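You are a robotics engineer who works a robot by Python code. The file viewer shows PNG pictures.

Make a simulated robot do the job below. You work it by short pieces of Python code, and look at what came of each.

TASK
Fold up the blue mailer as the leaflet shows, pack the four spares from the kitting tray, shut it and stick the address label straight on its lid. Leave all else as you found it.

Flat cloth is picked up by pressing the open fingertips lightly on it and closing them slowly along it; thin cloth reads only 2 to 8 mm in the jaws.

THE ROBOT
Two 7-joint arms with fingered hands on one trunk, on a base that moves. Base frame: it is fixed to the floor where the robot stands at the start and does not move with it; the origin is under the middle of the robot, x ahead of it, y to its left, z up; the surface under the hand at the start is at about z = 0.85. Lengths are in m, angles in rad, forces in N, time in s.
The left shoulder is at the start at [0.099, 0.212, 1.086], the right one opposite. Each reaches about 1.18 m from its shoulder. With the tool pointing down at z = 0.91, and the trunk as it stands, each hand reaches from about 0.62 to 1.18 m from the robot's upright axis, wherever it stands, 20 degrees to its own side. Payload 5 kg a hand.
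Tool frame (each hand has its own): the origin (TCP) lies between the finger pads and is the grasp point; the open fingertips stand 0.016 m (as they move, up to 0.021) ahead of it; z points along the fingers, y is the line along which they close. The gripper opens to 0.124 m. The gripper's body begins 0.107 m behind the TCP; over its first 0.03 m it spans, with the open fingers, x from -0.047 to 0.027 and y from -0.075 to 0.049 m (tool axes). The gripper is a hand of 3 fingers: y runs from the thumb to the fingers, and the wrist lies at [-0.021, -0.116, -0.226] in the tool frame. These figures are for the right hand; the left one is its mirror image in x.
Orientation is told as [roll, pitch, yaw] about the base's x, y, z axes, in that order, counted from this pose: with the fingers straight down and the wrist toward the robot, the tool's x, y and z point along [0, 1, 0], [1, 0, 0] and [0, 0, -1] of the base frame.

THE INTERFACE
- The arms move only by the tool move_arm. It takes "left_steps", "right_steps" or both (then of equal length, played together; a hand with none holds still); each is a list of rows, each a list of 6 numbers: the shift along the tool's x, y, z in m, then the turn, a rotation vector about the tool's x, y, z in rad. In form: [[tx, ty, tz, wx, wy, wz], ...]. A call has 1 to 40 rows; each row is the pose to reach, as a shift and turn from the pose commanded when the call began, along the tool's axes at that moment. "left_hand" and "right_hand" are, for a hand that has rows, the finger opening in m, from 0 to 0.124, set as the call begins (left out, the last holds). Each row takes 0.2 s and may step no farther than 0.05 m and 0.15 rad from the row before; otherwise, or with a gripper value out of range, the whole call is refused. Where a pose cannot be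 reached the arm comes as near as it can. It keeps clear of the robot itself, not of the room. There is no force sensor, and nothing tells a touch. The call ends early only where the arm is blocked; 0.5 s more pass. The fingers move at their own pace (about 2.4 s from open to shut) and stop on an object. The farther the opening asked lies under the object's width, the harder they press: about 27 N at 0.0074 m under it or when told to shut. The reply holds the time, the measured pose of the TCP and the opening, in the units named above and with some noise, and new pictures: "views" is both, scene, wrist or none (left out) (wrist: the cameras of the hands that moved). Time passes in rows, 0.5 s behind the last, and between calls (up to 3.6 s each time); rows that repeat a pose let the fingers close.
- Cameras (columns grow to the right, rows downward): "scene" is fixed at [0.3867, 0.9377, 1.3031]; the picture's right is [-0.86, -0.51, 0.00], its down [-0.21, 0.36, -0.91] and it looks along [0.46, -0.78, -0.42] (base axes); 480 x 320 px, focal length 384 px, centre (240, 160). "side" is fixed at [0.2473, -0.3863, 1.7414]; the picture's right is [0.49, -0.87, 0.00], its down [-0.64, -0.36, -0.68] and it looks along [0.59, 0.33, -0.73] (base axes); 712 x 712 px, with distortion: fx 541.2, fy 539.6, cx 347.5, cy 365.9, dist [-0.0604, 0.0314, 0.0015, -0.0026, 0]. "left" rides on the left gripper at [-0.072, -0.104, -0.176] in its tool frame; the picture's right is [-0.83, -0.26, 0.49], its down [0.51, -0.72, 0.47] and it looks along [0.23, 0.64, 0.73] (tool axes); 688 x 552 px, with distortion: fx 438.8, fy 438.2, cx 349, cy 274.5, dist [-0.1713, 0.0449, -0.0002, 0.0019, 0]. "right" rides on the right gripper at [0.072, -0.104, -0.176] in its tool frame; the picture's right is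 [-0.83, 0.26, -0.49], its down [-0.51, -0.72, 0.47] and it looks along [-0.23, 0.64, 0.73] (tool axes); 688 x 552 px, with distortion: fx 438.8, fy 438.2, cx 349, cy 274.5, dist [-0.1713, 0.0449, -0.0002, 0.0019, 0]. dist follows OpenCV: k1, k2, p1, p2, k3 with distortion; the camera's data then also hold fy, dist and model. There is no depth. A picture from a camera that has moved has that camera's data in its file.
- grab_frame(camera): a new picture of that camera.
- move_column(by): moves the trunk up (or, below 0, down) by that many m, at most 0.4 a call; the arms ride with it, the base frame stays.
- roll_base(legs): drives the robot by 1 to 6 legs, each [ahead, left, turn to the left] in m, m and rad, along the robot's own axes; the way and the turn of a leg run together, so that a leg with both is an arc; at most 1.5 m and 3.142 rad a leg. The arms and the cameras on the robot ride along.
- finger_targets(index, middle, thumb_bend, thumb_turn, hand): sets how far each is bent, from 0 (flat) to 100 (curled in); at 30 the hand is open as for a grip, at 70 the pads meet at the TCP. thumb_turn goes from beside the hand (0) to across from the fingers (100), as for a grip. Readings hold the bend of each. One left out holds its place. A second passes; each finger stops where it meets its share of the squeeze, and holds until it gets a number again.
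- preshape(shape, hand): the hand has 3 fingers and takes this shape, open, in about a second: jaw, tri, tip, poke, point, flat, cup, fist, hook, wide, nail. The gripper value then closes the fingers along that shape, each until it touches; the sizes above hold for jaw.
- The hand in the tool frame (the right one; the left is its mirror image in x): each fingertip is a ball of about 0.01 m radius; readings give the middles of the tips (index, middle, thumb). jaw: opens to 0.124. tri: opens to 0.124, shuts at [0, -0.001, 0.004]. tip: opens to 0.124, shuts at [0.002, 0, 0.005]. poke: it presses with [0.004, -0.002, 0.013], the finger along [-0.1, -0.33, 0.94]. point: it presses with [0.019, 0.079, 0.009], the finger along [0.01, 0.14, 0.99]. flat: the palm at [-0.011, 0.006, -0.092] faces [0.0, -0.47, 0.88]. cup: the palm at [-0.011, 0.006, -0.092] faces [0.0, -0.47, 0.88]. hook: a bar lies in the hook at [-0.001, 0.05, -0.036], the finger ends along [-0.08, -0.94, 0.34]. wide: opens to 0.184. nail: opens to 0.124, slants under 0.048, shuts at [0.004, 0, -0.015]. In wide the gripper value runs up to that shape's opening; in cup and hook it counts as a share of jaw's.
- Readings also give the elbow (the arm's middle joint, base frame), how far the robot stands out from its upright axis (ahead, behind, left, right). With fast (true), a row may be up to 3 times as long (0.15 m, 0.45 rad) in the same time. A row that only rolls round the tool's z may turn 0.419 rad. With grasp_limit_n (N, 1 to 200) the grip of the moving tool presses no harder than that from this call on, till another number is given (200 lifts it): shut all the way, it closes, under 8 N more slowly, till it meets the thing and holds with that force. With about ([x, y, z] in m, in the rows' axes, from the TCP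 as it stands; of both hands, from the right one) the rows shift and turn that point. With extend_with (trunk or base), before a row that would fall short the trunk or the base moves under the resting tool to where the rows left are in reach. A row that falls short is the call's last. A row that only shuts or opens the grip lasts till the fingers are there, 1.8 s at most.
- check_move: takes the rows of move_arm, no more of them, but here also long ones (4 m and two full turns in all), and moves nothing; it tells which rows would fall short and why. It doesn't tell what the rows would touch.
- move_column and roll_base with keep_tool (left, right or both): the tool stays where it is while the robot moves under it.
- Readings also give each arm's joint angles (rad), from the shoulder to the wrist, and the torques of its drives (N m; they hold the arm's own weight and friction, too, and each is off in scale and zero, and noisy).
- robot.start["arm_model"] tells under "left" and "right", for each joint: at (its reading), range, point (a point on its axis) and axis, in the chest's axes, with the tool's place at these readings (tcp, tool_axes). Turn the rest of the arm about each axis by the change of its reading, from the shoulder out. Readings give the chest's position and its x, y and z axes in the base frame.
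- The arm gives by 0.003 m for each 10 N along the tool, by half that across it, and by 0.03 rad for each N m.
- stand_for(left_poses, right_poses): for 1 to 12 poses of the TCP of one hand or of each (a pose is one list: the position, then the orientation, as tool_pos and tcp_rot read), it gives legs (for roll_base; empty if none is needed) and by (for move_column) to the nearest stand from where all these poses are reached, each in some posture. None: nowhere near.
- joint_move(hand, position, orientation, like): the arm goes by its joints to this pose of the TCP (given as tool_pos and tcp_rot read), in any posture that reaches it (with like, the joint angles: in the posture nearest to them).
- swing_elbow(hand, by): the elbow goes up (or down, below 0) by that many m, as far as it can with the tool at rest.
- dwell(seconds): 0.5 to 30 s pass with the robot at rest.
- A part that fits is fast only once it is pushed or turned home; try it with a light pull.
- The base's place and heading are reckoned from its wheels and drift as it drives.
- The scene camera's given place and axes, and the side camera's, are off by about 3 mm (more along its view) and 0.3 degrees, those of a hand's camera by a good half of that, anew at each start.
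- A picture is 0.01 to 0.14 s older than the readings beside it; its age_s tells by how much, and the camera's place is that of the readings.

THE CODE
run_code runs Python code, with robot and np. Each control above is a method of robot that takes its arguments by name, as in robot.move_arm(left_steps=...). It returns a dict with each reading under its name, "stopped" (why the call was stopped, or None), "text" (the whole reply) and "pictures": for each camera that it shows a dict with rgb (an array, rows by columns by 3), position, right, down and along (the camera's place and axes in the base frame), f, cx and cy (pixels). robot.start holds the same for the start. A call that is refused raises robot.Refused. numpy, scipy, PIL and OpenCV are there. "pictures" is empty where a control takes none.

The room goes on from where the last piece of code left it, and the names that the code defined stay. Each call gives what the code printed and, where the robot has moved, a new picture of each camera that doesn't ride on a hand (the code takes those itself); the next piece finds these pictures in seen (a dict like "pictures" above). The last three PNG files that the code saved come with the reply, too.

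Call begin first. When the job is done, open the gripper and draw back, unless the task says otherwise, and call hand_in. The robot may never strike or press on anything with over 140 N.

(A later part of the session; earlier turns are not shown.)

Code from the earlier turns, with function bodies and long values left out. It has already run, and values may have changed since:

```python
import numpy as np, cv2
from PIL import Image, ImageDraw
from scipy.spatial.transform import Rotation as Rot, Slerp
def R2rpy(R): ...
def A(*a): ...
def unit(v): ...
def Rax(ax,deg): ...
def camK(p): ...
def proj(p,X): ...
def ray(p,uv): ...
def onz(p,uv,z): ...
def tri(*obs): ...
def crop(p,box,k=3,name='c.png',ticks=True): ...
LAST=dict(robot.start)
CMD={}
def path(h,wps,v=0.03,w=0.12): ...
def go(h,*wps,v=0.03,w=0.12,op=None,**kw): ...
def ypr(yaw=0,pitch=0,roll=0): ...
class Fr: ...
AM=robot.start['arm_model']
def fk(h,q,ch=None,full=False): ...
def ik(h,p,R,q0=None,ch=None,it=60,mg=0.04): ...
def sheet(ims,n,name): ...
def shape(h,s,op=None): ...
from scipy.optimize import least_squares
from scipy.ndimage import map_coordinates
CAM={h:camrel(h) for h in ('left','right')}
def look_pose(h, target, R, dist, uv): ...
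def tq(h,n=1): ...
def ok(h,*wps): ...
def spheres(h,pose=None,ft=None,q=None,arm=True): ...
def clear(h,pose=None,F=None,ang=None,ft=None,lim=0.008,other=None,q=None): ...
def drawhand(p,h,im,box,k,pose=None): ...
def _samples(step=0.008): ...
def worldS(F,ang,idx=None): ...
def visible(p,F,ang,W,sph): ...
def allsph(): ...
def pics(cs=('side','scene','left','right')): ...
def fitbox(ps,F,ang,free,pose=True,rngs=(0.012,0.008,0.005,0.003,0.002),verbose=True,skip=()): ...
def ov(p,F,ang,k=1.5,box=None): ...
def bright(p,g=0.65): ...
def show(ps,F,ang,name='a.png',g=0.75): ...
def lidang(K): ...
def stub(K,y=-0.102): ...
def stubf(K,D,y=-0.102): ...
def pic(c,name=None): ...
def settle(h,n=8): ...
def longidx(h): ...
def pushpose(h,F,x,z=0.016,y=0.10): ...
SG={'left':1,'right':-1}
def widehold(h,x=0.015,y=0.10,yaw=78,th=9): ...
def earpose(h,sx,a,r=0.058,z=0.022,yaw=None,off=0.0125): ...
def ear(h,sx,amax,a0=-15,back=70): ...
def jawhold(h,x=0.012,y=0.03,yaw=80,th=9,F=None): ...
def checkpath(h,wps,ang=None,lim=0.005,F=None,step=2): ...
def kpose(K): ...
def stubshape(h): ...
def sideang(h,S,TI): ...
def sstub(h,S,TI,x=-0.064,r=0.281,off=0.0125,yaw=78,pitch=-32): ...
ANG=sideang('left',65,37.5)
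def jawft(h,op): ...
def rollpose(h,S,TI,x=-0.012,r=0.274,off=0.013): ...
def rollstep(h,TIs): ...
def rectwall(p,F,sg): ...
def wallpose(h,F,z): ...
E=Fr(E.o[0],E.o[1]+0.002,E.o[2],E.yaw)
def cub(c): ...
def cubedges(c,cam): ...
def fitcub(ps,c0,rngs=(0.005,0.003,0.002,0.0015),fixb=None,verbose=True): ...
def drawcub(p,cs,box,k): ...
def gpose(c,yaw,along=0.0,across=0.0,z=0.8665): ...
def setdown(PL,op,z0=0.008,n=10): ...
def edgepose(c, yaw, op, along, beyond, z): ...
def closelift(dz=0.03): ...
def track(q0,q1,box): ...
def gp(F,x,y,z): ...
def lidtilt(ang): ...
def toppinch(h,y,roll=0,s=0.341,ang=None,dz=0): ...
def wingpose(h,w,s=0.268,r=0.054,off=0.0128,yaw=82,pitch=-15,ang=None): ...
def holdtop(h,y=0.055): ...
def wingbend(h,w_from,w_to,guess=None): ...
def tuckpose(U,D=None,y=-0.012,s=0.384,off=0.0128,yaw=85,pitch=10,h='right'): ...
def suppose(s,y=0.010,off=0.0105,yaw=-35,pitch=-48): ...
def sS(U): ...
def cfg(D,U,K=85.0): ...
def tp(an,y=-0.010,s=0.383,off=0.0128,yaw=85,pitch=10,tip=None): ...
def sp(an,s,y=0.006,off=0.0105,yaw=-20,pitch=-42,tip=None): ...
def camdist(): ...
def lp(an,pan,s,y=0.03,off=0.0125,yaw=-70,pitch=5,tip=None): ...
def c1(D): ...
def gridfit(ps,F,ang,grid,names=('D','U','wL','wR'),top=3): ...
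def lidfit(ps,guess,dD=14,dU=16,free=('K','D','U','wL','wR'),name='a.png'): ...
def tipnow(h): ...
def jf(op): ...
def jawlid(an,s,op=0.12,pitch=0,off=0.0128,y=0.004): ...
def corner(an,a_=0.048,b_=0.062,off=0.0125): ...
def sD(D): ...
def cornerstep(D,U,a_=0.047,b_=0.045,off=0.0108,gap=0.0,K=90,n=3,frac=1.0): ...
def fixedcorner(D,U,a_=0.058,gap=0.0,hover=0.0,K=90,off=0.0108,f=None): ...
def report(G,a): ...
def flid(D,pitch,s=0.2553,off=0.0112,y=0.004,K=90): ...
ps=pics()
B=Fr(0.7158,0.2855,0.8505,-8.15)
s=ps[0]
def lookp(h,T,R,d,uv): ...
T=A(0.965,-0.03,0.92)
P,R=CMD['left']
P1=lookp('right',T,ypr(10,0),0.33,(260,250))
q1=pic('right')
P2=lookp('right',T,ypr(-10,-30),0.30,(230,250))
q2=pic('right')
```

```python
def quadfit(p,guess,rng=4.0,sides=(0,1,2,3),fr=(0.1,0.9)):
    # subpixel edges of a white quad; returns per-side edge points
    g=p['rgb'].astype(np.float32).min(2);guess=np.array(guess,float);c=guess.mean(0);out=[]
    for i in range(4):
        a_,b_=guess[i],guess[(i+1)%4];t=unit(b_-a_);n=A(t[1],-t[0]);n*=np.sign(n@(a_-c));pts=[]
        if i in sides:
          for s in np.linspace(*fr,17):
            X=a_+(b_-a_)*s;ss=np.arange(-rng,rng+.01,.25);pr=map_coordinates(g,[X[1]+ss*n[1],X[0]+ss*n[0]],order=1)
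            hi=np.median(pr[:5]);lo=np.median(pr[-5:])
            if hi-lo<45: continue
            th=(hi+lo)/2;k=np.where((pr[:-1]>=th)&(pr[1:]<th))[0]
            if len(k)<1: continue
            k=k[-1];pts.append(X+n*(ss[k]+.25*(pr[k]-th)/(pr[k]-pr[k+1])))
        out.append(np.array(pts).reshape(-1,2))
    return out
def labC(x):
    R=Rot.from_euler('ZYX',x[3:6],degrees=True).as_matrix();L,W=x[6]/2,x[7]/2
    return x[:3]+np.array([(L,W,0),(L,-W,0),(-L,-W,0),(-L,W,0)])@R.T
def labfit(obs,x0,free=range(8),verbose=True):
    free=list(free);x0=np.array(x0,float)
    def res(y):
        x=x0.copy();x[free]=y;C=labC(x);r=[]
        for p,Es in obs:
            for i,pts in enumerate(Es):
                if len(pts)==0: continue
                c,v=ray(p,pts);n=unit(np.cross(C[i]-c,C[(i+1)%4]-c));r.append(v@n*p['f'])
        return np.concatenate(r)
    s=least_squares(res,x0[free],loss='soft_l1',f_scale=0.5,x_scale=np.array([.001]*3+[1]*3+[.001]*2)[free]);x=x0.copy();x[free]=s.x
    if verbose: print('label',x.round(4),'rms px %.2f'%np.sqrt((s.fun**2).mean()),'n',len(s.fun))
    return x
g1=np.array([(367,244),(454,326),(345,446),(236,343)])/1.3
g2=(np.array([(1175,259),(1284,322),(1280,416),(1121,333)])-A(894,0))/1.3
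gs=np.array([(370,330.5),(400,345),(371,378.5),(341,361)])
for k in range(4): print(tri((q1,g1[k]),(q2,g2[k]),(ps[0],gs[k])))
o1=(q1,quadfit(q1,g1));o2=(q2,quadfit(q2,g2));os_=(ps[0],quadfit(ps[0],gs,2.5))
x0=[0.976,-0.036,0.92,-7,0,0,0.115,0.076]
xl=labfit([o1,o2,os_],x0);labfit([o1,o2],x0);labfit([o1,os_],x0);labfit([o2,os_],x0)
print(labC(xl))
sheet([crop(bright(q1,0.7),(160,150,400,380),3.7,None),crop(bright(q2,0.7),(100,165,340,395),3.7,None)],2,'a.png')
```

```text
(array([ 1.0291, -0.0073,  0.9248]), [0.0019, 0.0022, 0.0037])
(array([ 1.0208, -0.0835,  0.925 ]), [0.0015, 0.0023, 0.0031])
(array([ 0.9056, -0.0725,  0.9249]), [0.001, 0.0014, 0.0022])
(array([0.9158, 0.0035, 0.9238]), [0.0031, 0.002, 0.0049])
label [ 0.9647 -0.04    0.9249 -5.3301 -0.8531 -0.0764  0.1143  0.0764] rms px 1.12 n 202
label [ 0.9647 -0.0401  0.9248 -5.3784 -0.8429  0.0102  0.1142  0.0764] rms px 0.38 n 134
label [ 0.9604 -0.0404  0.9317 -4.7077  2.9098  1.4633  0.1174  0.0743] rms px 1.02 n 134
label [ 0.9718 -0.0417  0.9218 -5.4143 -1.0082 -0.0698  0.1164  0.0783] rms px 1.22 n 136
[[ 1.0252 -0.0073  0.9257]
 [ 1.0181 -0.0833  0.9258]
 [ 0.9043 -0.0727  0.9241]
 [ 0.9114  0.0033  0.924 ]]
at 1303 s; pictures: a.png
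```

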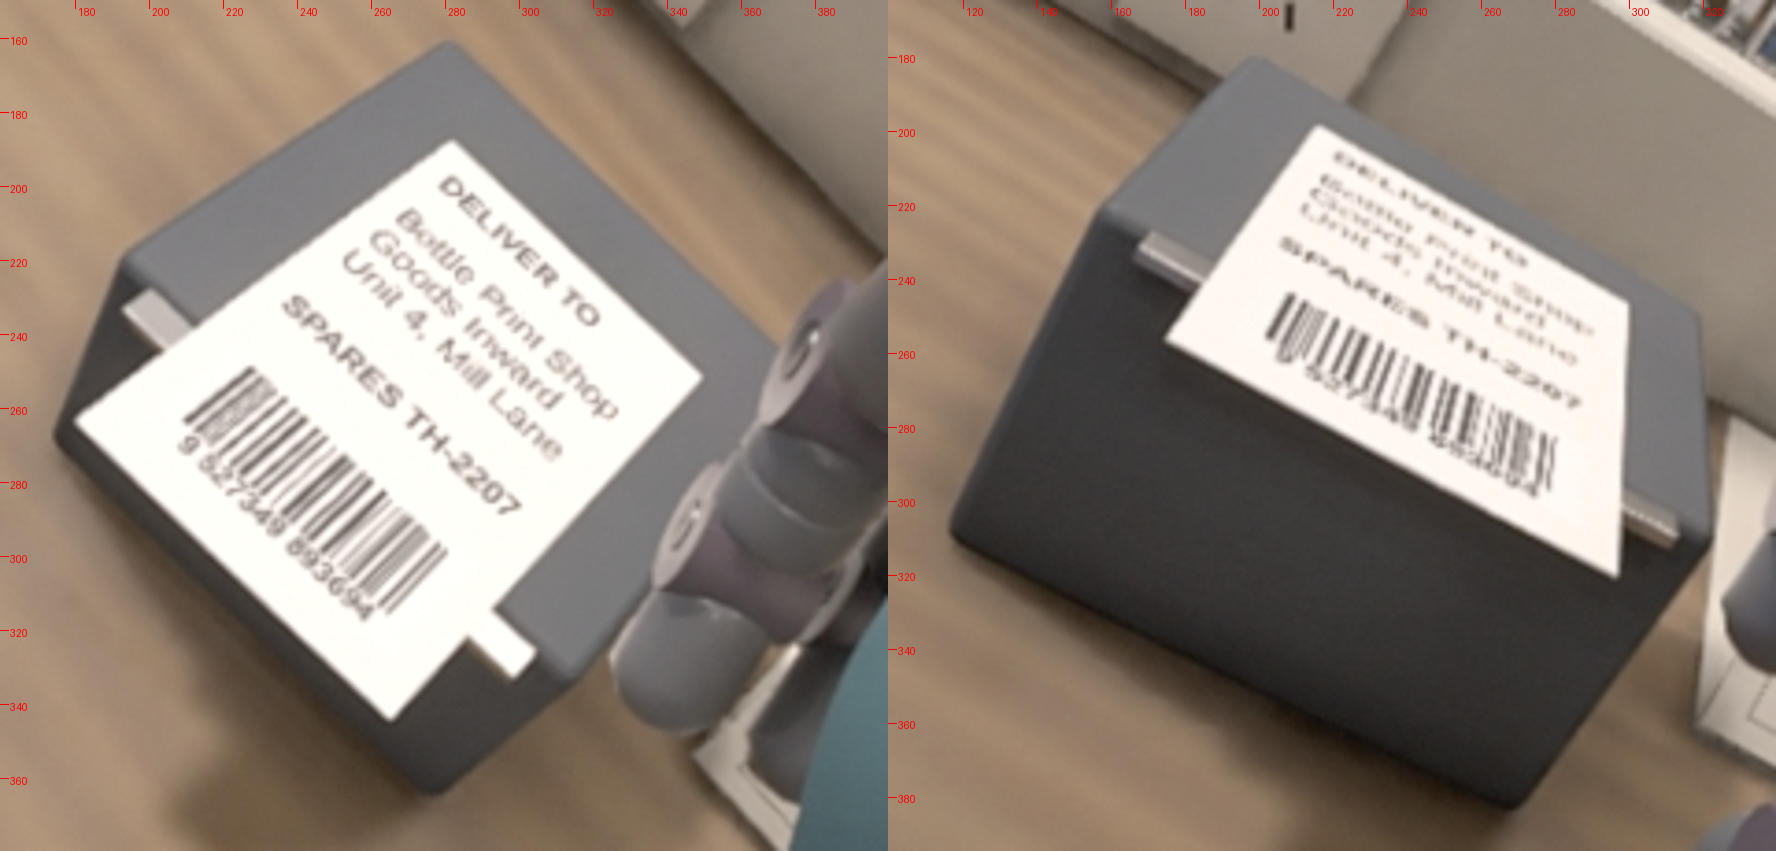

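```python
LB=Fr(xl[0],xl[1],xl[2],xl[3])
for nm,p,uv in (('bar front L',q1,(192.5,233.5)),('bar front R',q1,(298,333)),('bar back L',q1,(199,227.5)),('bar back R',q1,(304,325.5)),('top far L',q1,(281,160.5)),('top near L',q1,(191.5,220))):
    print(nm,(LB.l(onz(p,uv,0.9235))*1000).round(1))
Tl=A(0.945,-0.43,0.92)
for yaw,pitch,d,uv in [(-30,-25,0.36,(200,280)),(-40,-25,0.40,(200,280)),(-35,-35,0.40,(200,280))]:
    P=lookp('right',Tl,ypr(yaw,pitch),d,uv);print(yaw,pitch,P[0],ok('right',P),clear('right',P,B,ANG,lim=0.04))
P=lookp('right',Tl,ypr(-35,-22),0.37,(200,280));P=(P[0],P[1])
w1=(A(0.80,-0.13,1.0),ypr(-15,-25))
print(P[0],checkpath('right',[w1,P],ANG,0.025))
```

```text
bar front L [-33.   50.   -1.4]
bar front R [-33.3 -49.6  -1.4]
bar back L [-25.7  50.8  -1.4]
bar back R [-25.3 -49.3  -1.4]
top far L [83.1 58.5 -1.4]
top near L [-25.5  58.4  -1.4]
-30 -25 [ 0.7905 -0.4439  1.0043] OK 
-40 -25 [ 0.7639 -0.3968  1.0266] OK 
-35 -35 [ 0.7486 -0.4035  0.9972] OK 
[ 0.7868 -0.4288  1.0168] True
at 1303 s; pictures: scene, side
```

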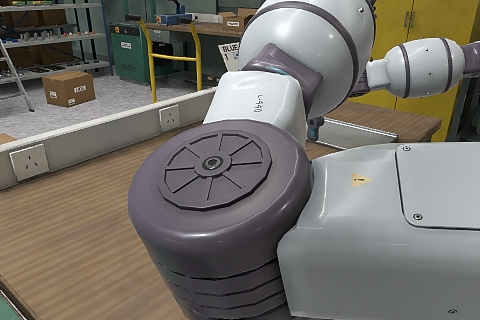

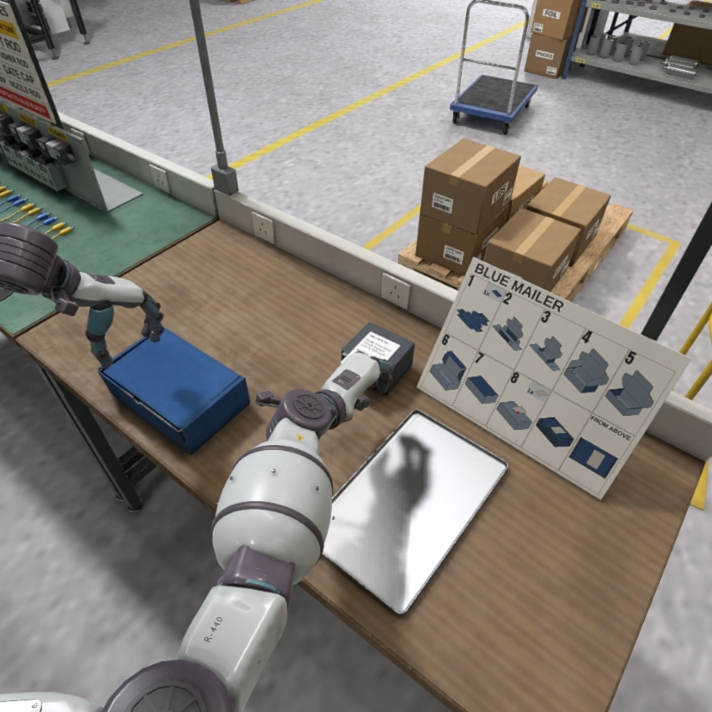

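```python
go('right',w1,P,v=0.035)
q3=pic('right')
# leaflet plane from known corners
s=ps[0]
b0=onz(s,(417.5,386),0.8505);b1=onz(s,(602.5,499),0.8505)
print(b0,b1)
crop(bright(q3,0.9),(0,0,688,552),2,'a.png')
```

```text
right p [ 0.7882 -0.4286  1.0142] rpy [  0.3 -22.  -35. ] err mm [ 1.4  0.2 -2.6] deg [ 0.3 -0.2  0.2] op 0.022 bend [64.0, 64.0, 63.0, 100.0] q [ 2.07  1.01 -1.7   1.06  0.9  -0.62  0.89]
[ 0.9987 -0.1425  0.8505] [ 0.9134 -0.5608  0.8505]
at 1306 s; pictures: scene, side, a.png
```

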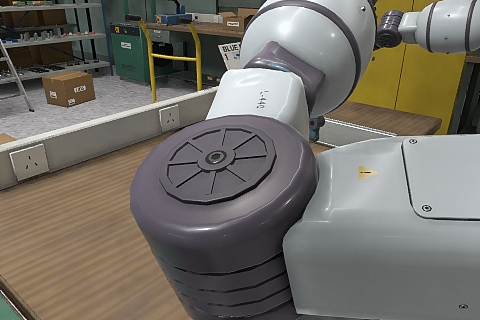

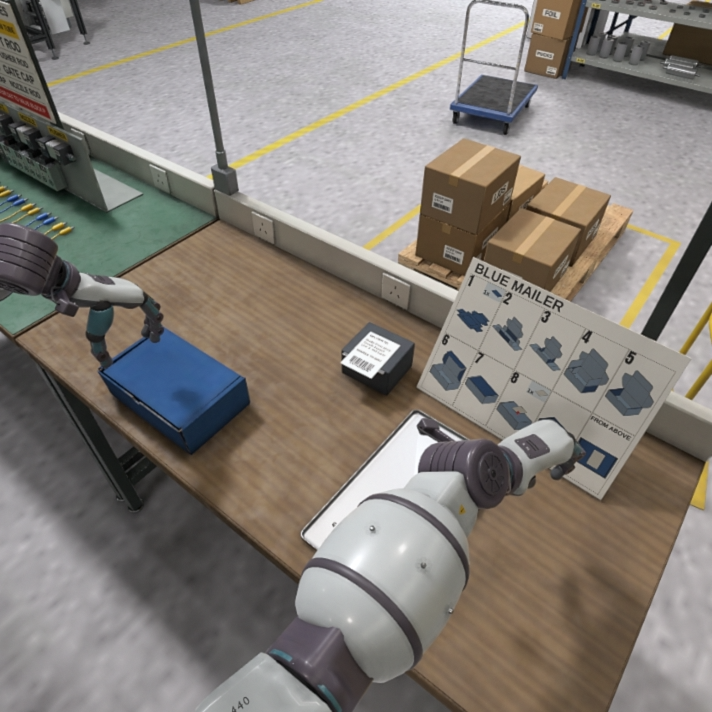

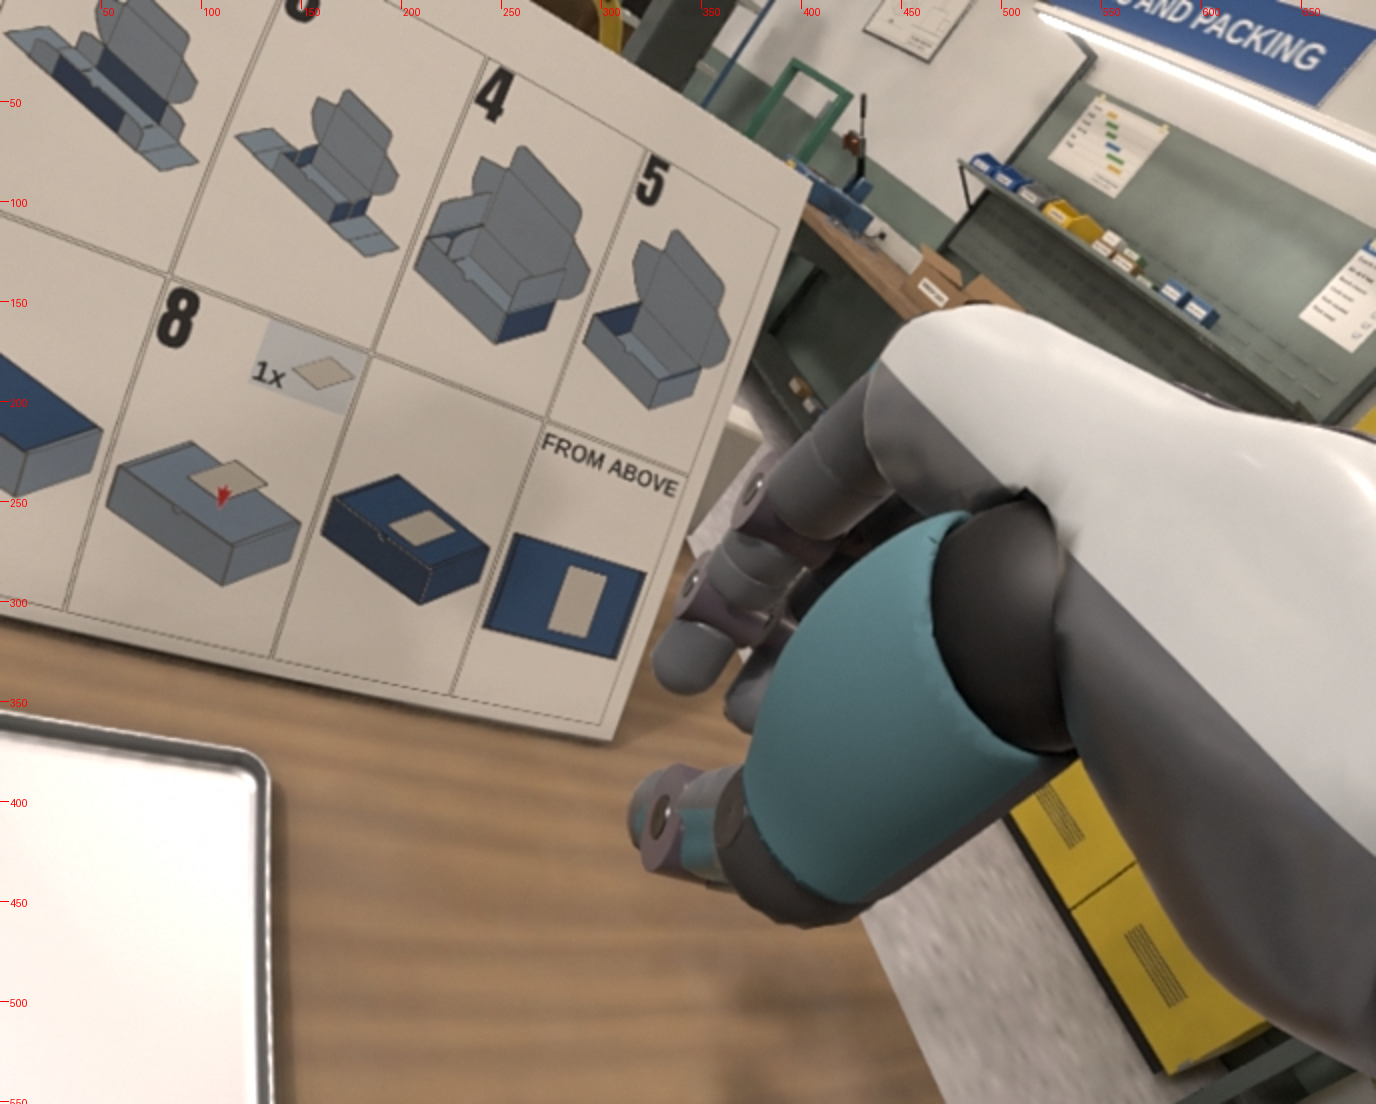

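```python
def und(p,uv):
    K,d,Rc,c=camK(p);return cv2.undistortPointsIter(np.array(uv,float).reshape(-1,1,2),K,d,None,None,(cv2.TERM_CRITERIA_COUNT,50,1e-9)).reshape(-1,2)
def rectify(p,quad,w,h,m,k):
    H=cv2.getPerspectiveTransform(np.float32([(0,0),(w,0),(w,h),(0,h)]),und(p,quad).astype(np.float32))
    xs=np.arange(-m,w+m,1/k);ys=np.arange(-m,h+m,1/k);X,Y=np.meshgrid(xs,ys)
    n=cv2.perspectiveTransform(np.stack([X,Y],-1).reshape(-1,1,2),H).reshape(-1,2)
    K,d,Rc,c=camK(p);W=c+np.c_[n,np.ones(len(n))]@Rc;uv=proj(p,W).reshape(X.shape+(2,)).astype(np.float32)
    return cv2.remap(p['rgb'],uv[...,0],uv[...,1],cv2.INTER_CUBIC),H
quad=np.array([(514.5,532),(647.5,572),(616,660),(481.5,627)])/2-0.25
im,H=rectify(bright(q3,0.7),quad,260,168,25,3.5)
Image.fromarray(im).save('a.png')
g=im.astype(float).mean(2)
pr=g[int((25+60)*3.5):int((25+110)*3.5)].mean(0);pc=g[:,int((25+130)*3.5):int((25+170)*3.5)].mean(1)
for nm,v in (('x',pr),('y',pc)):
    th=(v.max()+np.percentile(v,20))/2;k=np.where(np.diff((v>th).astype(int))!=0)[0];print(nm,(k/3.5-25).round(1))
crop(bright(q3,0.7),(150,225,260,315),9,'b.png')
```

```text
x [ -1.6 113.3 186.1 259. ]
y [ -0.7  28.1 140.7 169. ]
at 1306 s; pictures: a.png, b.png
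```

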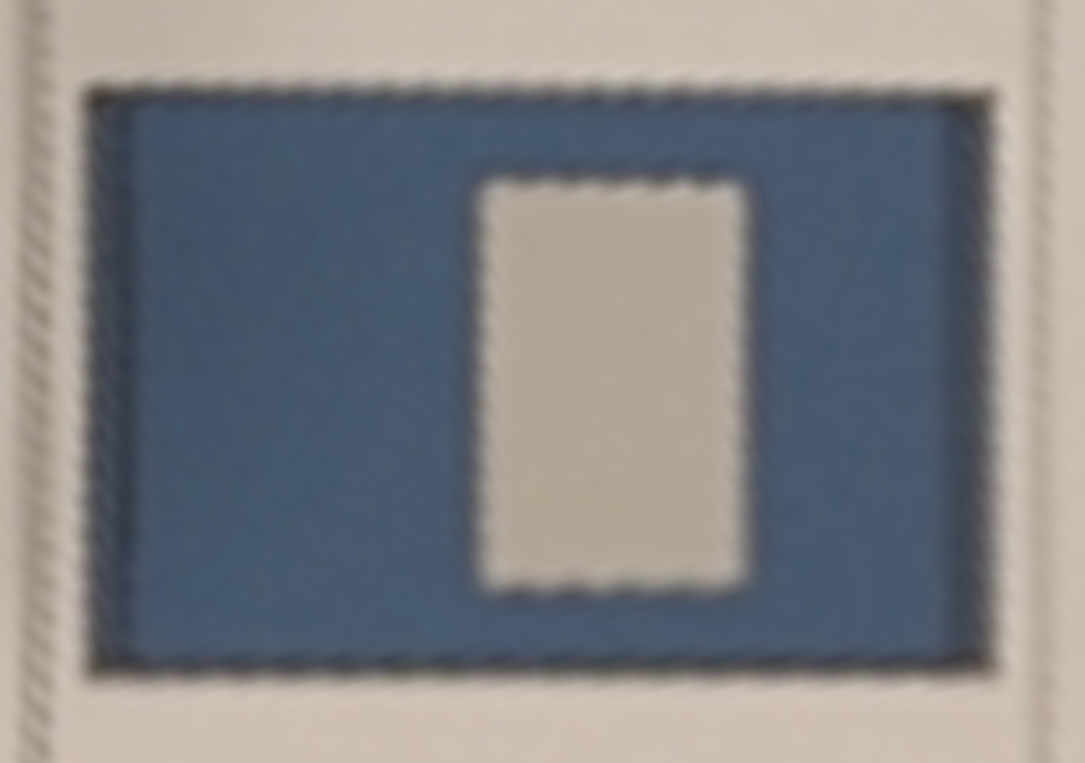

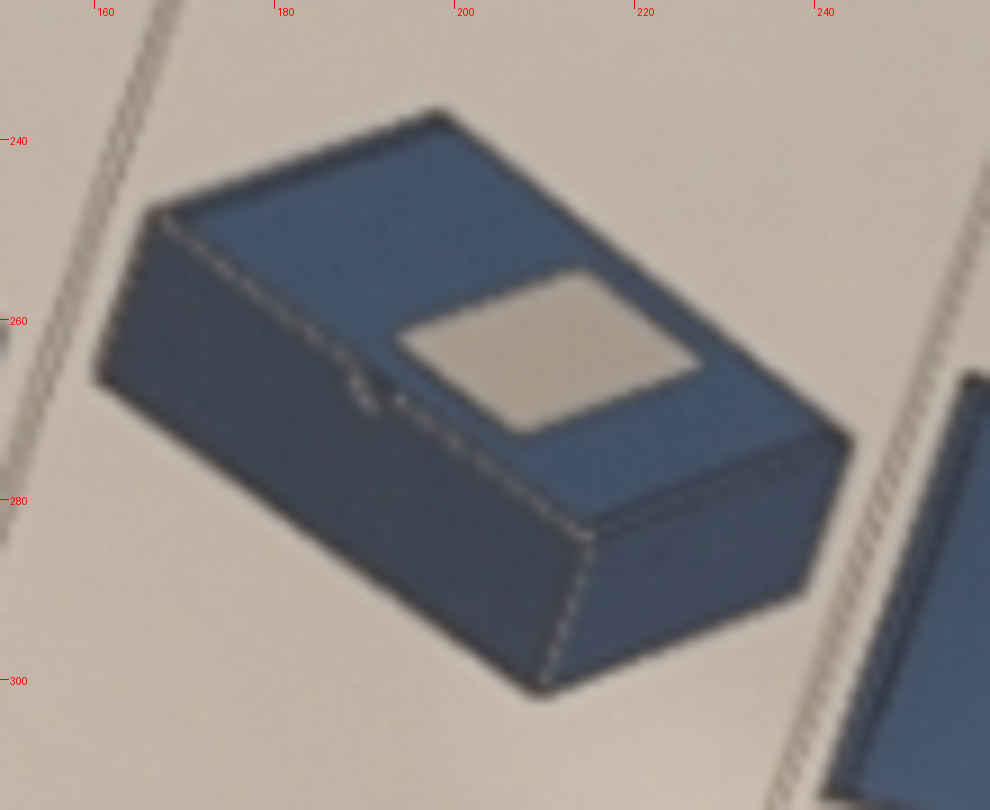

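```python
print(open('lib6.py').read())
def flipR(yaw,t=0,roll=0):
    z=A(np.cos(np.radians(t)),0,-np.sin(np.radians(t)));y=A(-np.sin(np.radians(t)),0,-np.cos(np.radians(t)))
    return Rax([0,0,1],yaw)@np.array([np.cross(y,z),y,z]).T@Rax([0,0,1],roll)
Ppick=(LB.w(-0.046-0.005,0,0),flipR(LB.yaw))
for h in SG:
    print(h,ok(h,Ppick))
def placepose(t,F=None,dz=0,far=0.0572,y=-0.021,zl=0.0845):
    F=F or B;R=flipR(F.yaw,t);return (F.w(far,y,zl+dz)-R[:,2]*(0.1143-0.011+0.005),R)
for t in (12,15,18,21,25):
    P=placepose(t);print(t,B.l(P[0]).round(3),clear('right',P,B,ANG,ft=jawft('right',0.0),lim=0.02))
print(ok('right',placepose(18)))
print(robot.stand_for(right_poses=[list(Ppick[0])+list(R2rpy(Ppick[1])),list(placepose(18)[0])+list(R2rpy(placepose(18)[1]))])['text'])
```

```text
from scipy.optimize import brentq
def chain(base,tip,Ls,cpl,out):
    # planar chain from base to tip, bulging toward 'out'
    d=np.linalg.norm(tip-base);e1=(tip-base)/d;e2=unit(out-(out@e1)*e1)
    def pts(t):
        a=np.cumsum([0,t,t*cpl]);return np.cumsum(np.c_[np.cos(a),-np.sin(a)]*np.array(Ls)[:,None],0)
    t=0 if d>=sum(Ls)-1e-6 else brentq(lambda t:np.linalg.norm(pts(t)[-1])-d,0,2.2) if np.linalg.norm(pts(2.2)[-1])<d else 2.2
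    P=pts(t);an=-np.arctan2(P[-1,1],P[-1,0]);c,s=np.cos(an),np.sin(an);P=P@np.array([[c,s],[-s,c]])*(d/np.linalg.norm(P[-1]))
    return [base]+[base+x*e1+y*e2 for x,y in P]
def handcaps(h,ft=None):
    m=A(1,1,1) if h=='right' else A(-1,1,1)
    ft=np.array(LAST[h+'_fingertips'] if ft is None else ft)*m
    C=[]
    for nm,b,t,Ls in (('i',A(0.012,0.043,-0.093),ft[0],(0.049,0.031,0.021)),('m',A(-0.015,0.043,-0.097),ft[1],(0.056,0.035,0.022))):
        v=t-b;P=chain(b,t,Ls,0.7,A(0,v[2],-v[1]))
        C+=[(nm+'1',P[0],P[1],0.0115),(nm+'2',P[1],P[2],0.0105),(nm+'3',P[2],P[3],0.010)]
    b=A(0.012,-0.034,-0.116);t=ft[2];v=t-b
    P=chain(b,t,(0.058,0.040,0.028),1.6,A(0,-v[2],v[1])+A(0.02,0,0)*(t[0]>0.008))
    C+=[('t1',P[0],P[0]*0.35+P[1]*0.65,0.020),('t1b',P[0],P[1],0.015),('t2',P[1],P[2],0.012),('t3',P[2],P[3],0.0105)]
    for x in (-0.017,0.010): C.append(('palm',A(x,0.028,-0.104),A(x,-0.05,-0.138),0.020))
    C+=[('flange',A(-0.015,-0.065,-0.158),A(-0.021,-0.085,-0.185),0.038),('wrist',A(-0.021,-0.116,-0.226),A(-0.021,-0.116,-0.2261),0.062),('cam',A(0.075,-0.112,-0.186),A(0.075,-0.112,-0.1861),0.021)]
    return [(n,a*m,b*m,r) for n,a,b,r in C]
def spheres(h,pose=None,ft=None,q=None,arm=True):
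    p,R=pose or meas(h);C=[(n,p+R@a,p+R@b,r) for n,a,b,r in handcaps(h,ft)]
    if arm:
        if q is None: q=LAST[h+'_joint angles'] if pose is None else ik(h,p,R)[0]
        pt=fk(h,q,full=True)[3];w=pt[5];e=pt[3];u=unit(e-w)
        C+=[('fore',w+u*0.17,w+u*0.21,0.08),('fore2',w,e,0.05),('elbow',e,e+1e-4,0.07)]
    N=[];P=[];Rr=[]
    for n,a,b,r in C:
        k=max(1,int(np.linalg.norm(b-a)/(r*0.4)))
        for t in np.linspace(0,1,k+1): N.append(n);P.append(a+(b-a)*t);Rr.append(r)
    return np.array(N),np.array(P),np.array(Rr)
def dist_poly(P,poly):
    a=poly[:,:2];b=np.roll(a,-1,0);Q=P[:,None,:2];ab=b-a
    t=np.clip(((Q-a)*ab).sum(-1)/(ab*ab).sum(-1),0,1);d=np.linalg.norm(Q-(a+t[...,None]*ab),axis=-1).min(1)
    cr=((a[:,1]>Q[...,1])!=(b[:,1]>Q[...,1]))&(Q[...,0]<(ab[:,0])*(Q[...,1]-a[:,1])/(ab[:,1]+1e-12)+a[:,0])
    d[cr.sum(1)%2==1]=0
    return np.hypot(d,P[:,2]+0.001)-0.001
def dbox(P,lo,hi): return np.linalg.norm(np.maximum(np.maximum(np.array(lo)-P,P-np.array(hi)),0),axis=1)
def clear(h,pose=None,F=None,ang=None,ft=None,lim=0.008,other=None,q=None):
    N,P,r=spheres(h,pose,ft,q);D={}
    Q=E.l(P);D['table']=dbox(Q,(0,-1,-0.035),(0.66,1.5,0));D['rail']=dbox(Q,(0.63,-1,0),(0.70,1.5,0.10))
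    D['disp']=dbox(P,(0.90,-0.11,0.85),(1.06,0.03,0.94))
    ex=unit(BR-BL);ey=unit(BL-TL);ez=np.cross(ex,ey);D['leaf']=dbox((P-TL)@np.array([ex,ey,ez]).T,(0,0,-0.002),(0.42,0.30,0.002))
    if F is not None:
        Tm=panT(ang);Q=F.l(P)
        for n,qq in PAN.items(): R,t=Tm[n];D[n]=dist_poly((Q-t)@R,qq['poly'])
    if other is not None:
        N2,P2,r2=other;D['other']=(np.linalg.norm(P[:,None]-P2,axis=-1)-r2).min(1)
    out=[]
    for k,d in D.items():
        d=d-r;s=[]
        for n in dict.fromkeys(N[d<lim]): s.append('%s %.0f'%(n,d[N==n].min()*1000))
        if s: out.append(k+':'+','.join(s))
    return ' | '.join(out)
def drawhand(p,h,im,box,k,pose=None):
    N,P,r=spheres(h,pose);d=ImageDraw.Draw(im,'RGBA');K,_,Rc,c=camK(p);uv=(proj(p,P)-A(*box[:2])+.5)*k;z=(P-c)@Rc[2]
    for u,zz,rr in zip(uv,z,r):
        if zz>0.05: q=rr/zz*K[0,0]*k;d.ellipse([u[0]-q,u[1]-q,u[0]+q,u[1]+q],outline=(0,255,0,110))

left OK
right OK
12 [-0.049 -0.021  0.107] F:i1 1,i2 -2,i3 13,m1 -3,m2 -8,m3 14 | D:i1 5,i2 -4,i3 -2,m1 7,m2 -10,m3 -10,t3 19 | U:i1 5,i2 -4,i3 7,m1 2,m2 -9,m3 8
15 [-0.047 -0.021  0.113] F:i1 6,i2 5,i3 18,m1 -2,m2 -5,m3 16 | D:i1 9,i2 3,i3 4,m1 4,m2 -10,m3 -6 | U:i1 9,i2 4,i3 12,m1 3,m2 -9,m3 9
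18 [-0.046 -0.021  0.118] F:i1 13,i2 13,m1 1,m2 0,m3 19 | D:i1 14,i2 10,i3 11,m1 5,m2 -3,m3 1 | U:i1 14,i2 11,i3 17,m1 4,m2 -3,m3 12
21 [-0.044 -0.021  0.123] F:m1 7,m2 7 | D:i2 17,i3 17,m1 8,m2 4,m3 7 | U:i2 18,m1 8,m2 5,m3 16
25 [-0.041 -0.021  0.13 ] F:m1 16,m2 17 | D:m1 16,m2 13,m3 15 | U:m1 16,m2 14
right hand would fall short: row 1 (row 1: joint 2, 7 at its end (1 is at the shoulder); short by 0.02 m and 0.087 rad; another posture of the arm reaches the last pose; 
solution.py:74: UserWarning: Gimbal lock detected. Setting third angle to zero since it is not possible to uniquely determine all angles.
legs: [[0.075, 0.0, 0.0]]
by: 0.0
at 1306 s; pictures: scene, side
```

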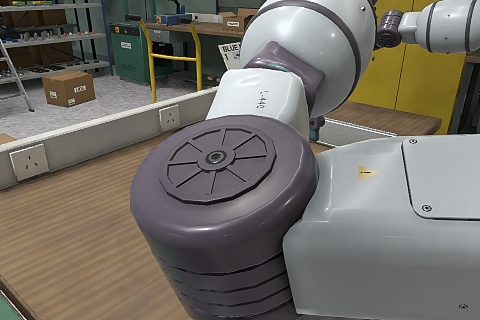

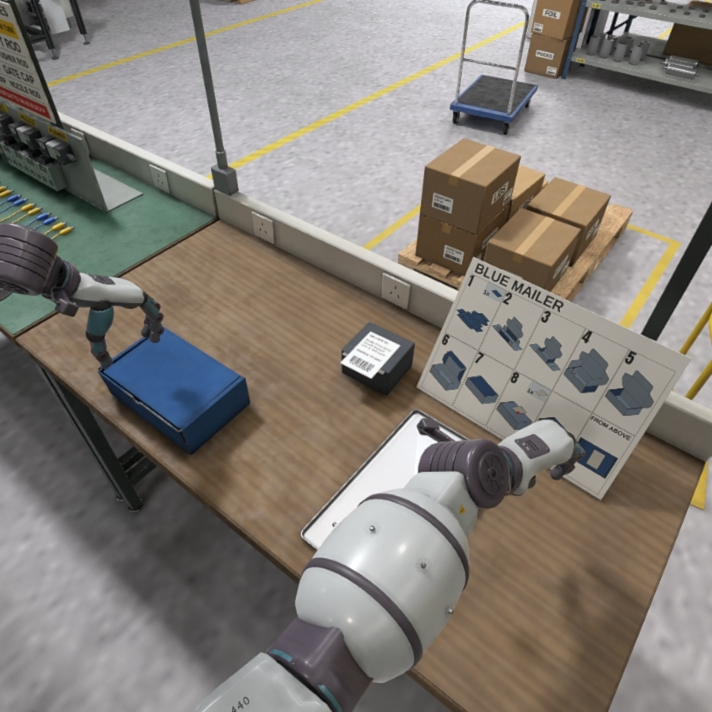

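```python
rng=np.random.default_rng(0)
def sols(h,P,n=150,ch=None):
    rg=np.array(AM[h]['range']);out=[]
    for k in range(n):
        q0=rng.uniform(rg[:,0]+.1,rg[:,1]-.1);q,e=ik(h,P[0],P[1],q0,ch,it=50)
        if e<1e-3:
            mg=np.minimum(q-rg[:,0],rg[:,1]-q).min();el=fk(h,q,ch,True)[3][3];out.append((mg,q,el))
    return out
for h in ('right','left'):
  for nm,P in (('pick',Ppick),('place',placepose(22))):
    S=sols(h,P,120);S.sort(key=lambda s:-s[0]);print(h,nm,len(S));seen_=[]
    for mg,q,el in S:
        if all(np.abs(q-u).max()>0.7 for u in seen_):
            seen_.append(q);print('  %.2f'%mg,q.round(2),el.round(2))
print(LAST['right_joint angles'],LAST['right_elbow'])
```

```text
right pick 84
  0.90 [ 1.85  0.72 -1.62  1.36  0.67 -0.67 -2.1 ] [ 0.29 -0.16  1.14]
  0.45 [ 1.42  0.6  -0.88  1.36  0.54 -0.89 -2.56] [ 0.27 -0.12  1.  ]
  0.40 [ 1.96  0.7  -1.81  1.36 -2.47  0.61  1.16] [ 0.3  -0.16  1.18]
  0.28 [ 1.47  0.63 -0.98  1.36 -2.58  0.86  0.65] [ 0.27 -0.13  1.02]
  0.24 [ 1.2  -0.16  0.33  1.36 -0.02 -1.13  2.74] [0.32 0.19 0.89]
  0.09 [ 2.31  0.52 -2.47  1.36  0.54 -0.39 -1.34] [ 0.35 -0.1   1.3 ]
  0.08 [-1.02  2.49  1.05  1.36 -2.48  0.52  1.38] [ 0.32 -0.15  1.23]
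  0.08 [-1.02  2.49  1.05  1.36  0.66 -0.52 -1.76] [ 0.32 -0.15  1.23]
  0.05 [ 2.33 -0.35  2.51  1.36 -0.68 -0.59  1.2 ] [0.44 0.25 1.32]
  0.05 [ 2.32 -0.35  2.5   1.36  2.47  0.6  -1.94] [0.44 0.25 1.32]
right place 35
  0.49 [ 2.    0.54 -1.63  2.02  0.94 -1.46 -1.64] [ 0.36 -0.1   1.2 ]
  0.49 [ 1.96  0.54 -1.59  2.02 -2.22  1.48  1.48] [ 0.36 -0.1   1.18]
  0.14 [ 2.68  0.21 -2.42  2.02 -1.95  0.78  1.9 ] [0.36 0.04 1.48]
  0.09 [ 1.32  0.32 -0.86  2.02  0.47 -1.92 -2.17] [ 0.31 -0.    0.93]
  0.07 [ 2.73  0.15 -2.49  2.02  1.21 -0.7  -1.19] [0.35 0.07 1.5 ]
  0.06 [ 1.27  0.28 -0.8   2.02 -2.73  1.95  0.9 ] [0.3  0.02 0.91]
  0.05 [ 0.91 -0.35 -0.27  2.02  2.76  1.96  0.06] [0.22 0.32 0.83]
left pick 0
left place 53
  0.52 [ 2.14  0.47 -1.79  1.99  1.01 -1.39 -1.48] [0.52 0.71 1.26]
  0.52 [ 2.08  0.48 -1.72  1.99 -2.16  1.45  1.62] [0.52 0.71 1.23]
  0.13 [ 1.47  0.37 -1.04  1.99  0.58 -1.87 -1.94] [0.46 0.68 0.99]
  0.07 [ 1.38  0.31 -0.93  1.99 -2.66  1.93  1.09] [0.44 0.65 0.95]
  0.05 [ 0.92 -0.36 -0.31  1.99  2.72  1.96  0.15] [0.23 0.39 0.84]
  0.04 [ 2.77  0.05 -2.53  1.99 -1.86  0.67  2.03] [0.43 0.54 1.51]
  0.04 [ 0.93 -0.33 -0.33  1.99 -0.4  -1.97 -2.96] [0.24 0.4  0.83]
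  0.04 [ 2.77  0.05 -2.53  1.99  1.28 -0.67 -1.11] [0.43 0.54 1.51]
[2.066, 1.011, -1.695, 1.059, 0.901, -0.623, 0.892] [0.1888, -0.243, 1.2232]
at 1306 s; pictures: none, as the robot has not moved
```

```python
def jpath(h,qs,n=16):
    out=[]
    for qa,qb in zip(qs[:-1],qs[1:]):
        for t in np.linspace(0,1,n+1)[1:]:
            q=qa+(qb-qa)*t;out.append((fk(h,q),q))
    return out
q0=np.array(LAST['right_joint angles'])
Pa=(A(0.72,-0.16,1.07),ypr(-10,-35));qa,e=ik('right',*Pa);print(qa,e)
Pb=(A(0.76,-0.06,1.06),flipR(LB.yaw,15));qb,e=ik('right',*Pb,q0=[1.85,0.72,-1.62,1.36,0.67,-0.67,-2.1]);print(qb,e)
JP=jpath('right',[q0,qa],6)+jpath('right',[qa,qb],14)
oth=spheres('left')
for P,q in JP: print(P[0].round(3),clear('right',P,B,ANG,lim=0.05,q=q,other=oth))
```

```text
[ 2.0441  1.2577 -1.6311  1.8391  0.4221 -0.6138  1.2376] 7.470709472616833e-05
[ 2.1193  1.0036 -1.6392  1.7868  1.1257 -1.0548 -2.3141] 3.14042971963587e-07
[ 0.786 -0.39   1.018] 
[ 0.781 -0.348  1.024] 
[ 0.772 -0.304  1.032] 
[ 0.759 -0.257  1.043] 
[ 0.742 -0.209  1.056] 
[ 0.72 -0.16  1.07] 
[ 0.719 -0.162  1.062] 
[ 0.719 -0.165  1.056] 
[ 0.718 -0.167  1.051] 
[ 0.718 -0.168  1.049] 
[ 0.719 -0.168  1.049] 
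[ 0.721 -0.166  1.05 ] 
[ 0.724 -0.162  1.052] 
[ 0.729 -0.156  1.055] 
[ 0.734 -0.147  1.058] 
[ 0.74  -0.135  1.061] 
[ 0.746 -0.121  1.062] 
[ 0.752 -0.103  1.063] 
[ 0.757 -0.083  1.062] 
[ 0.76 -0.06  1.06]
at 1306 s; pictures: none, as the robot has not moved
```

```python
go('right',*[P for P,q in JP[:-1]],Pb,v=0.035,w=0.13)
print(LAST['right_elbow'],np.array(LAST['right_fingertips']))
q4=pic('right');crop(bright(q4,0.9),(0,0,688,552),1.6,'a.png')
```

```text
right p [ 0.7606 -0.0597  1.0572] rpy [ -0.2  74.8 174.8] err mm [ 0.6  0.3 -2.8] deg [0.1 0.2 0.3] op 0.022 bend [64.0, 64.0, 63.0, 100.0] q [ 2.5   0.93 -2.16  1.78  1.24 -0.82 -2.21]
[0.1974, -0.2237, 1.3413] [[ 0.007   0.0189  0.0047]
 [-0.0152  0.0205  0.0039]
 [-0.0001 -0.0203  0.0029]]
at 1315 s; pictures: scene, side, a.png
```

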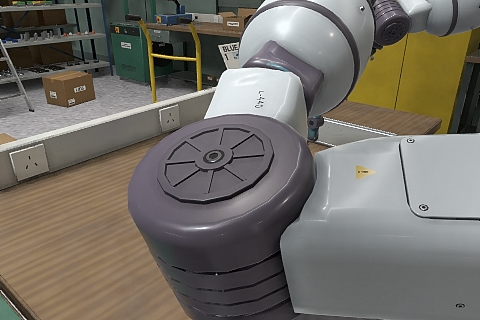

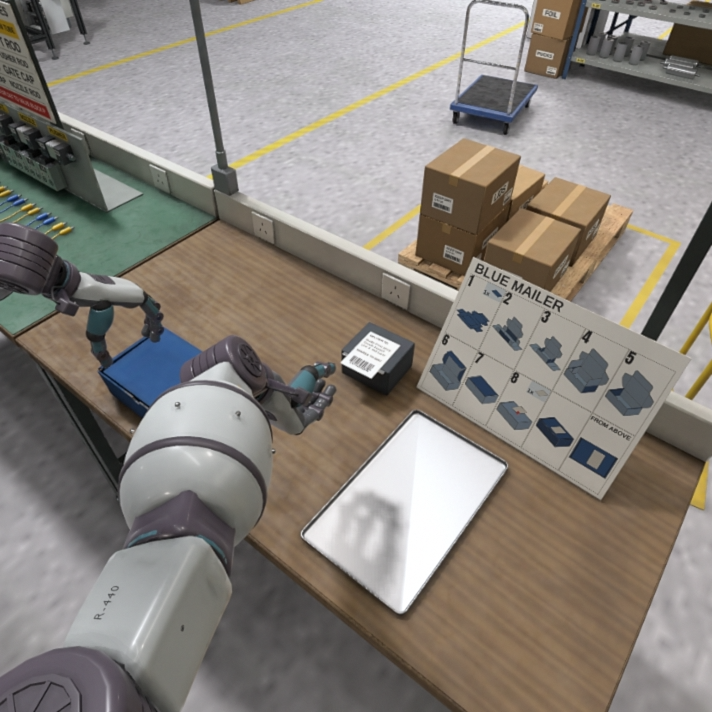

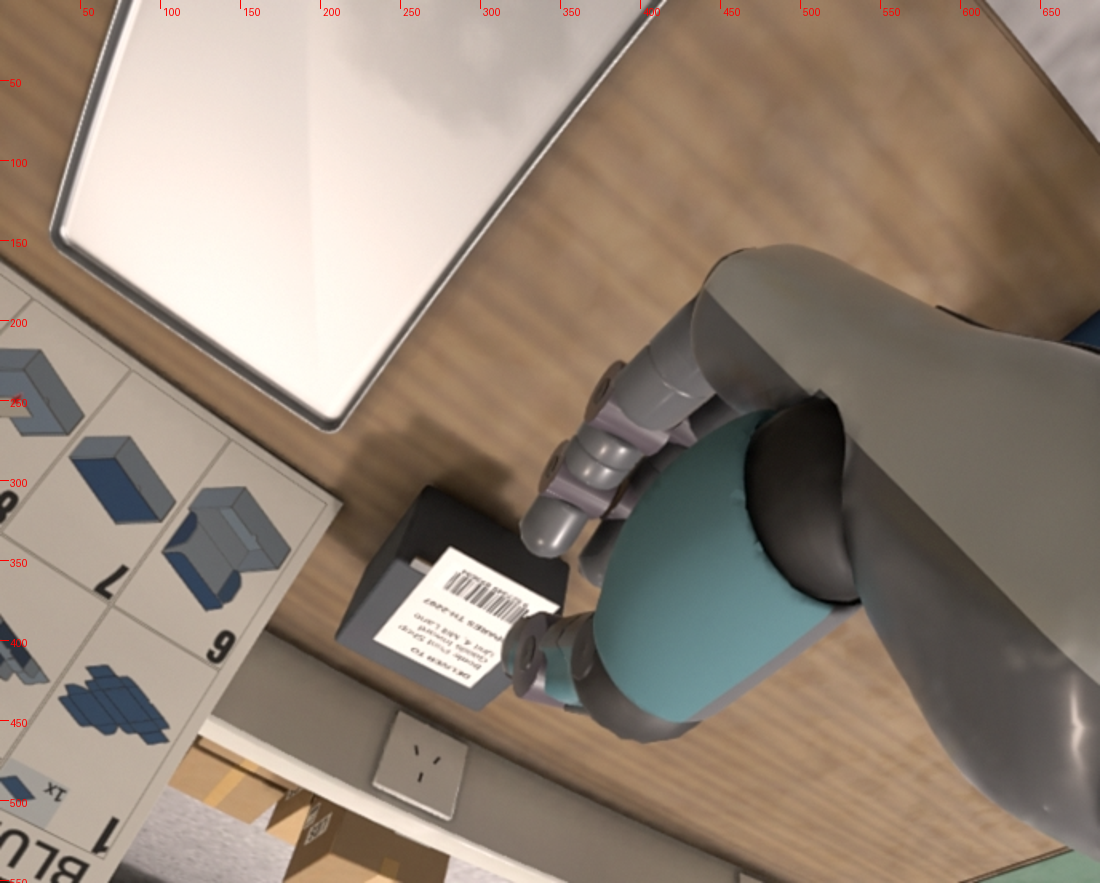

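```python
g4=proj(q4,labC(xl));o4=(q4,quadfit(q4,g4,5));print([len(e) for e in o4[1]])
labfit([o4],xl,range(6));xl2=labfit([o1,o2,o4],xl)
Pp=(LB.w(-0.11,0,0.002),flipR(LB.yaw,0))
for t in (0,5):
  for op in (0.0,0.02,0.03):
    print(t,op,clear('right',(LB.w(-0.051,0,0),flipR(LB.yaw,t)),B,ANG,ft=jawft('right',op),lim=0.03))
print(checkpath('right',[(LB.w(-0.14,0,0.04),flipR(LB.yaw,3)),Pp],ANG,0.02),ok('right',Pp))
Tn=LB.w(-0.057,0,0)
for yaw,pitch,d,uv in [(-60,-30,0.33,(450,300)),(-70,-40,0.33,(450,300)),(-70,-50,0.33,(450,300)),(-60,-50,0.36,(450,330)),(-50,-45,0.33,(450,300))]:
    P=lookp('left',Tn,ypr(yaw,pitch),d,uv);c=P[0]+P[1]@CAM['left'][0];print(yaw,pitch,P[0],'cam',LB.l(c).round(3),ok('left',P),clear('left',P,B,ANG,lim=0.04,other=spheres('right',Ppick)))
```

```text
[16, 17, 17, 8]
label [ 0.968  -0.0422  0.9241 -5.6581 -0.4999  0.3544  0.1143  0.0764] rms px 0.37 n 58
label [ 0.9652 -0.0405  0.9245 -5.3872 -0.7483  0.3173  0.1146  0.0768] rms px 1.00 n 192
0 0.0 table:i1 20,m1 20,m2 22,palm 26 | disp:i1 21,i2 -8,i3 -10,m1 14,m2 -10,m3 -10,t2 -1,t3 -10
0 0.02 table:i1 20,i2 30,m1 12,m2 13,m3 29,palm 26 | disp:i1 20,i2 -9,i3 -10,m1 14,m2 -10,m3 -10,t2 8,t3 -6
0 0.03 table:i1 20,i2 23,m1 9,m2 10,m3 24,palm 26 | disp:i1 19,i2 -10,i3 -10,m1 15,m2 -10,m3 -10,t2 13,t3 -1
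5 0.0 table:i1 28,m1 25,m2 26 | disp:i1 23,i2 -7,i3 -10,m1 17,m2 -10,m3 -10,t2 -0,t3 -10
5 0.02 table:i1 28,m1 16,m2 17,m3 30 | disp:i1 23,i2 -7,i3 -10,m1 19,m2 -10,m3 -10,t2 9,t3 -7
5 0.03 table:i1 26,i2 27,m1 12,m2 13,m3 25 | disp:i1 23,i2 -7,i3 -10,m1 20,m2 -10,m3 -10,t2 14,t3 -2
 path 3 table:m1 12,m2 13
False OK
-60 -30 [0.8959 0.0924 0.9806] cam [-0.244  0.223  0.155] OK 
-70 -40 [0.9155 0.1    0.9596] cam [-0.212  0.273  0.102] OK 
-70 -50 [0.914  0.1039 0.9376] cam [-0.218  0.284  0.046] OK table:t3 37 | disp:i3 39 | K:wrist 11,cam 24,fore2 23 | eKL:wrist 28,fore2 35 | SL:wrist 27,fore2 35 | TL:wrist 24,fore2 31 | IL:wrist 24,fore2 32 | D:wrist 11,cam 15,fore2 23 | wL:wrist 25,fore2 32
-60 -50 [0.8652 0.1175 0.9619] cam [-0.291  0.264  0.071] OK F:fore 40 | K:t1 30,t1b 27,t2 30,wrist 33 | SL:fore 37 | TL:wrist 40,fore 36 | D:t1 30,t1b 27,t2 30,wrist 20,cam 38,fore2 32 | wL:wrist 39
-50 -45 [0.8673 0.0964 0.9487] cam [-0.302  0.209  0.075] OK F:fore 16 | K:t1 24,t1b 20,t2 23,t3 40 | eFL:fore 18 | SL:fore 16 | TL:fore 16 | IL:fore 18 | eKR:t1 28,t1b 23,t2 26 | SR:t1 27,t1b 21,t2 24,t3 38 | TR:t1 25,t1b 21,t2 24 | IR:t1 26,t1b 22,t2 25 | D:t1 23,t1b 20,t2 23,wrist 28,fore 16 | wL:fore 18 | wR:t1 26,t1b 23,t2 26 | U:fore 18
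at 1315 s; pictures: scene, side
```

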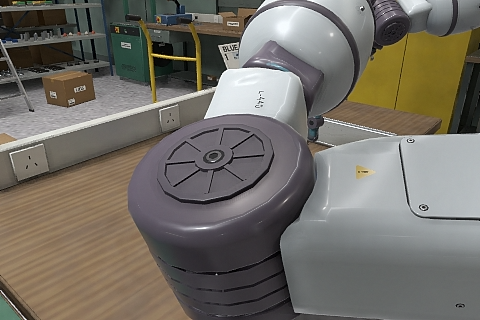

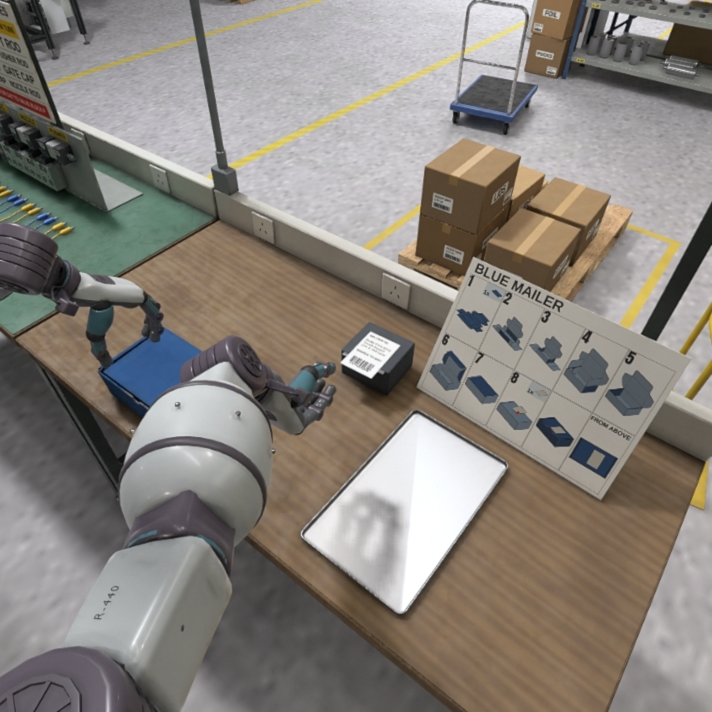

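```python
PO=lookp('left',Tn,ypr(-62,-35),0.37,(470,300));print(PO[0],ok('left',PO))
q=np.array(LAST['left_joint angles']);cs=np.array(robot.start['pictures']['scene']['position'])
oth=spheres('right',Ppick)
for P in path('left',[(A(0.74,0.23,1.06),ypr(-35,-15)),PO],v=0.04,w=0.15):
    q,e=ik('left',*P,q0=q);el=fk('left',q,full=True)[3][3];print(P[0].round(3),'%.4f'%e,q.round(2),'cam %.2f'%np.linalg.norm(el-cs),clear('left',P,B,ANG,lim=0.03,q=q,other=oth),'|',clear('left',P,lim=0.03,q=q,other=spheres('right')))
```

```text
[0.8918 0.132  0.9933] OK
[0.679 0.279 1.054] 0.0000 [ 1.86  0.56 -1.2   1.91  0.9  -1.61  1.13] cam 0.27  | 
[0.7   0.263 1.056] 0.0000 [ 1.84  0.56 -1.21  1.89  0.85 -1.47  1.03] cam 0.27  | 
[0.72  0.246 1.058] 0.0000 [ 1.83  0.57 -1.21  1.87  0.81 -1.33  0.92] cam 0.27  | 
[0.74 0.23 1.06] 0.0000 [ 1.81  0.57 -1.21  1.83  0.78 -1.18  0.81] cam 0.27  | 
[0.77  0.21  1.047] 0.0000 [ 1.78  0.56 -1.21  1.75  0.79 -1.01  0.7 ] cam 0.28  | 
[0.801 0.191 1.033] 0.0001 [ 1.76  0.53 -1.21  1.64  0.84 -0.83  0.57] cam 0.30  | 
[0.831 0.171 1.02 ] 0.0002 [ 1.75  0.5  -1.23  1.51  0.96 -0.66  0.38] cam 0.31  | 
[0.861 0.152 1.007] 0.0000 [ 1.76  0.46 -1.27  1.36  1.2  -0.49  0.1 ] cam 0.33  | 
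[0.892 0.132 0.993] 0.0000 [ 1.75  0.38 -1.26  1.18  1.63 -0.41 -0.42] cam 0.36  |
at 1315 s; pictures: scene, side
```

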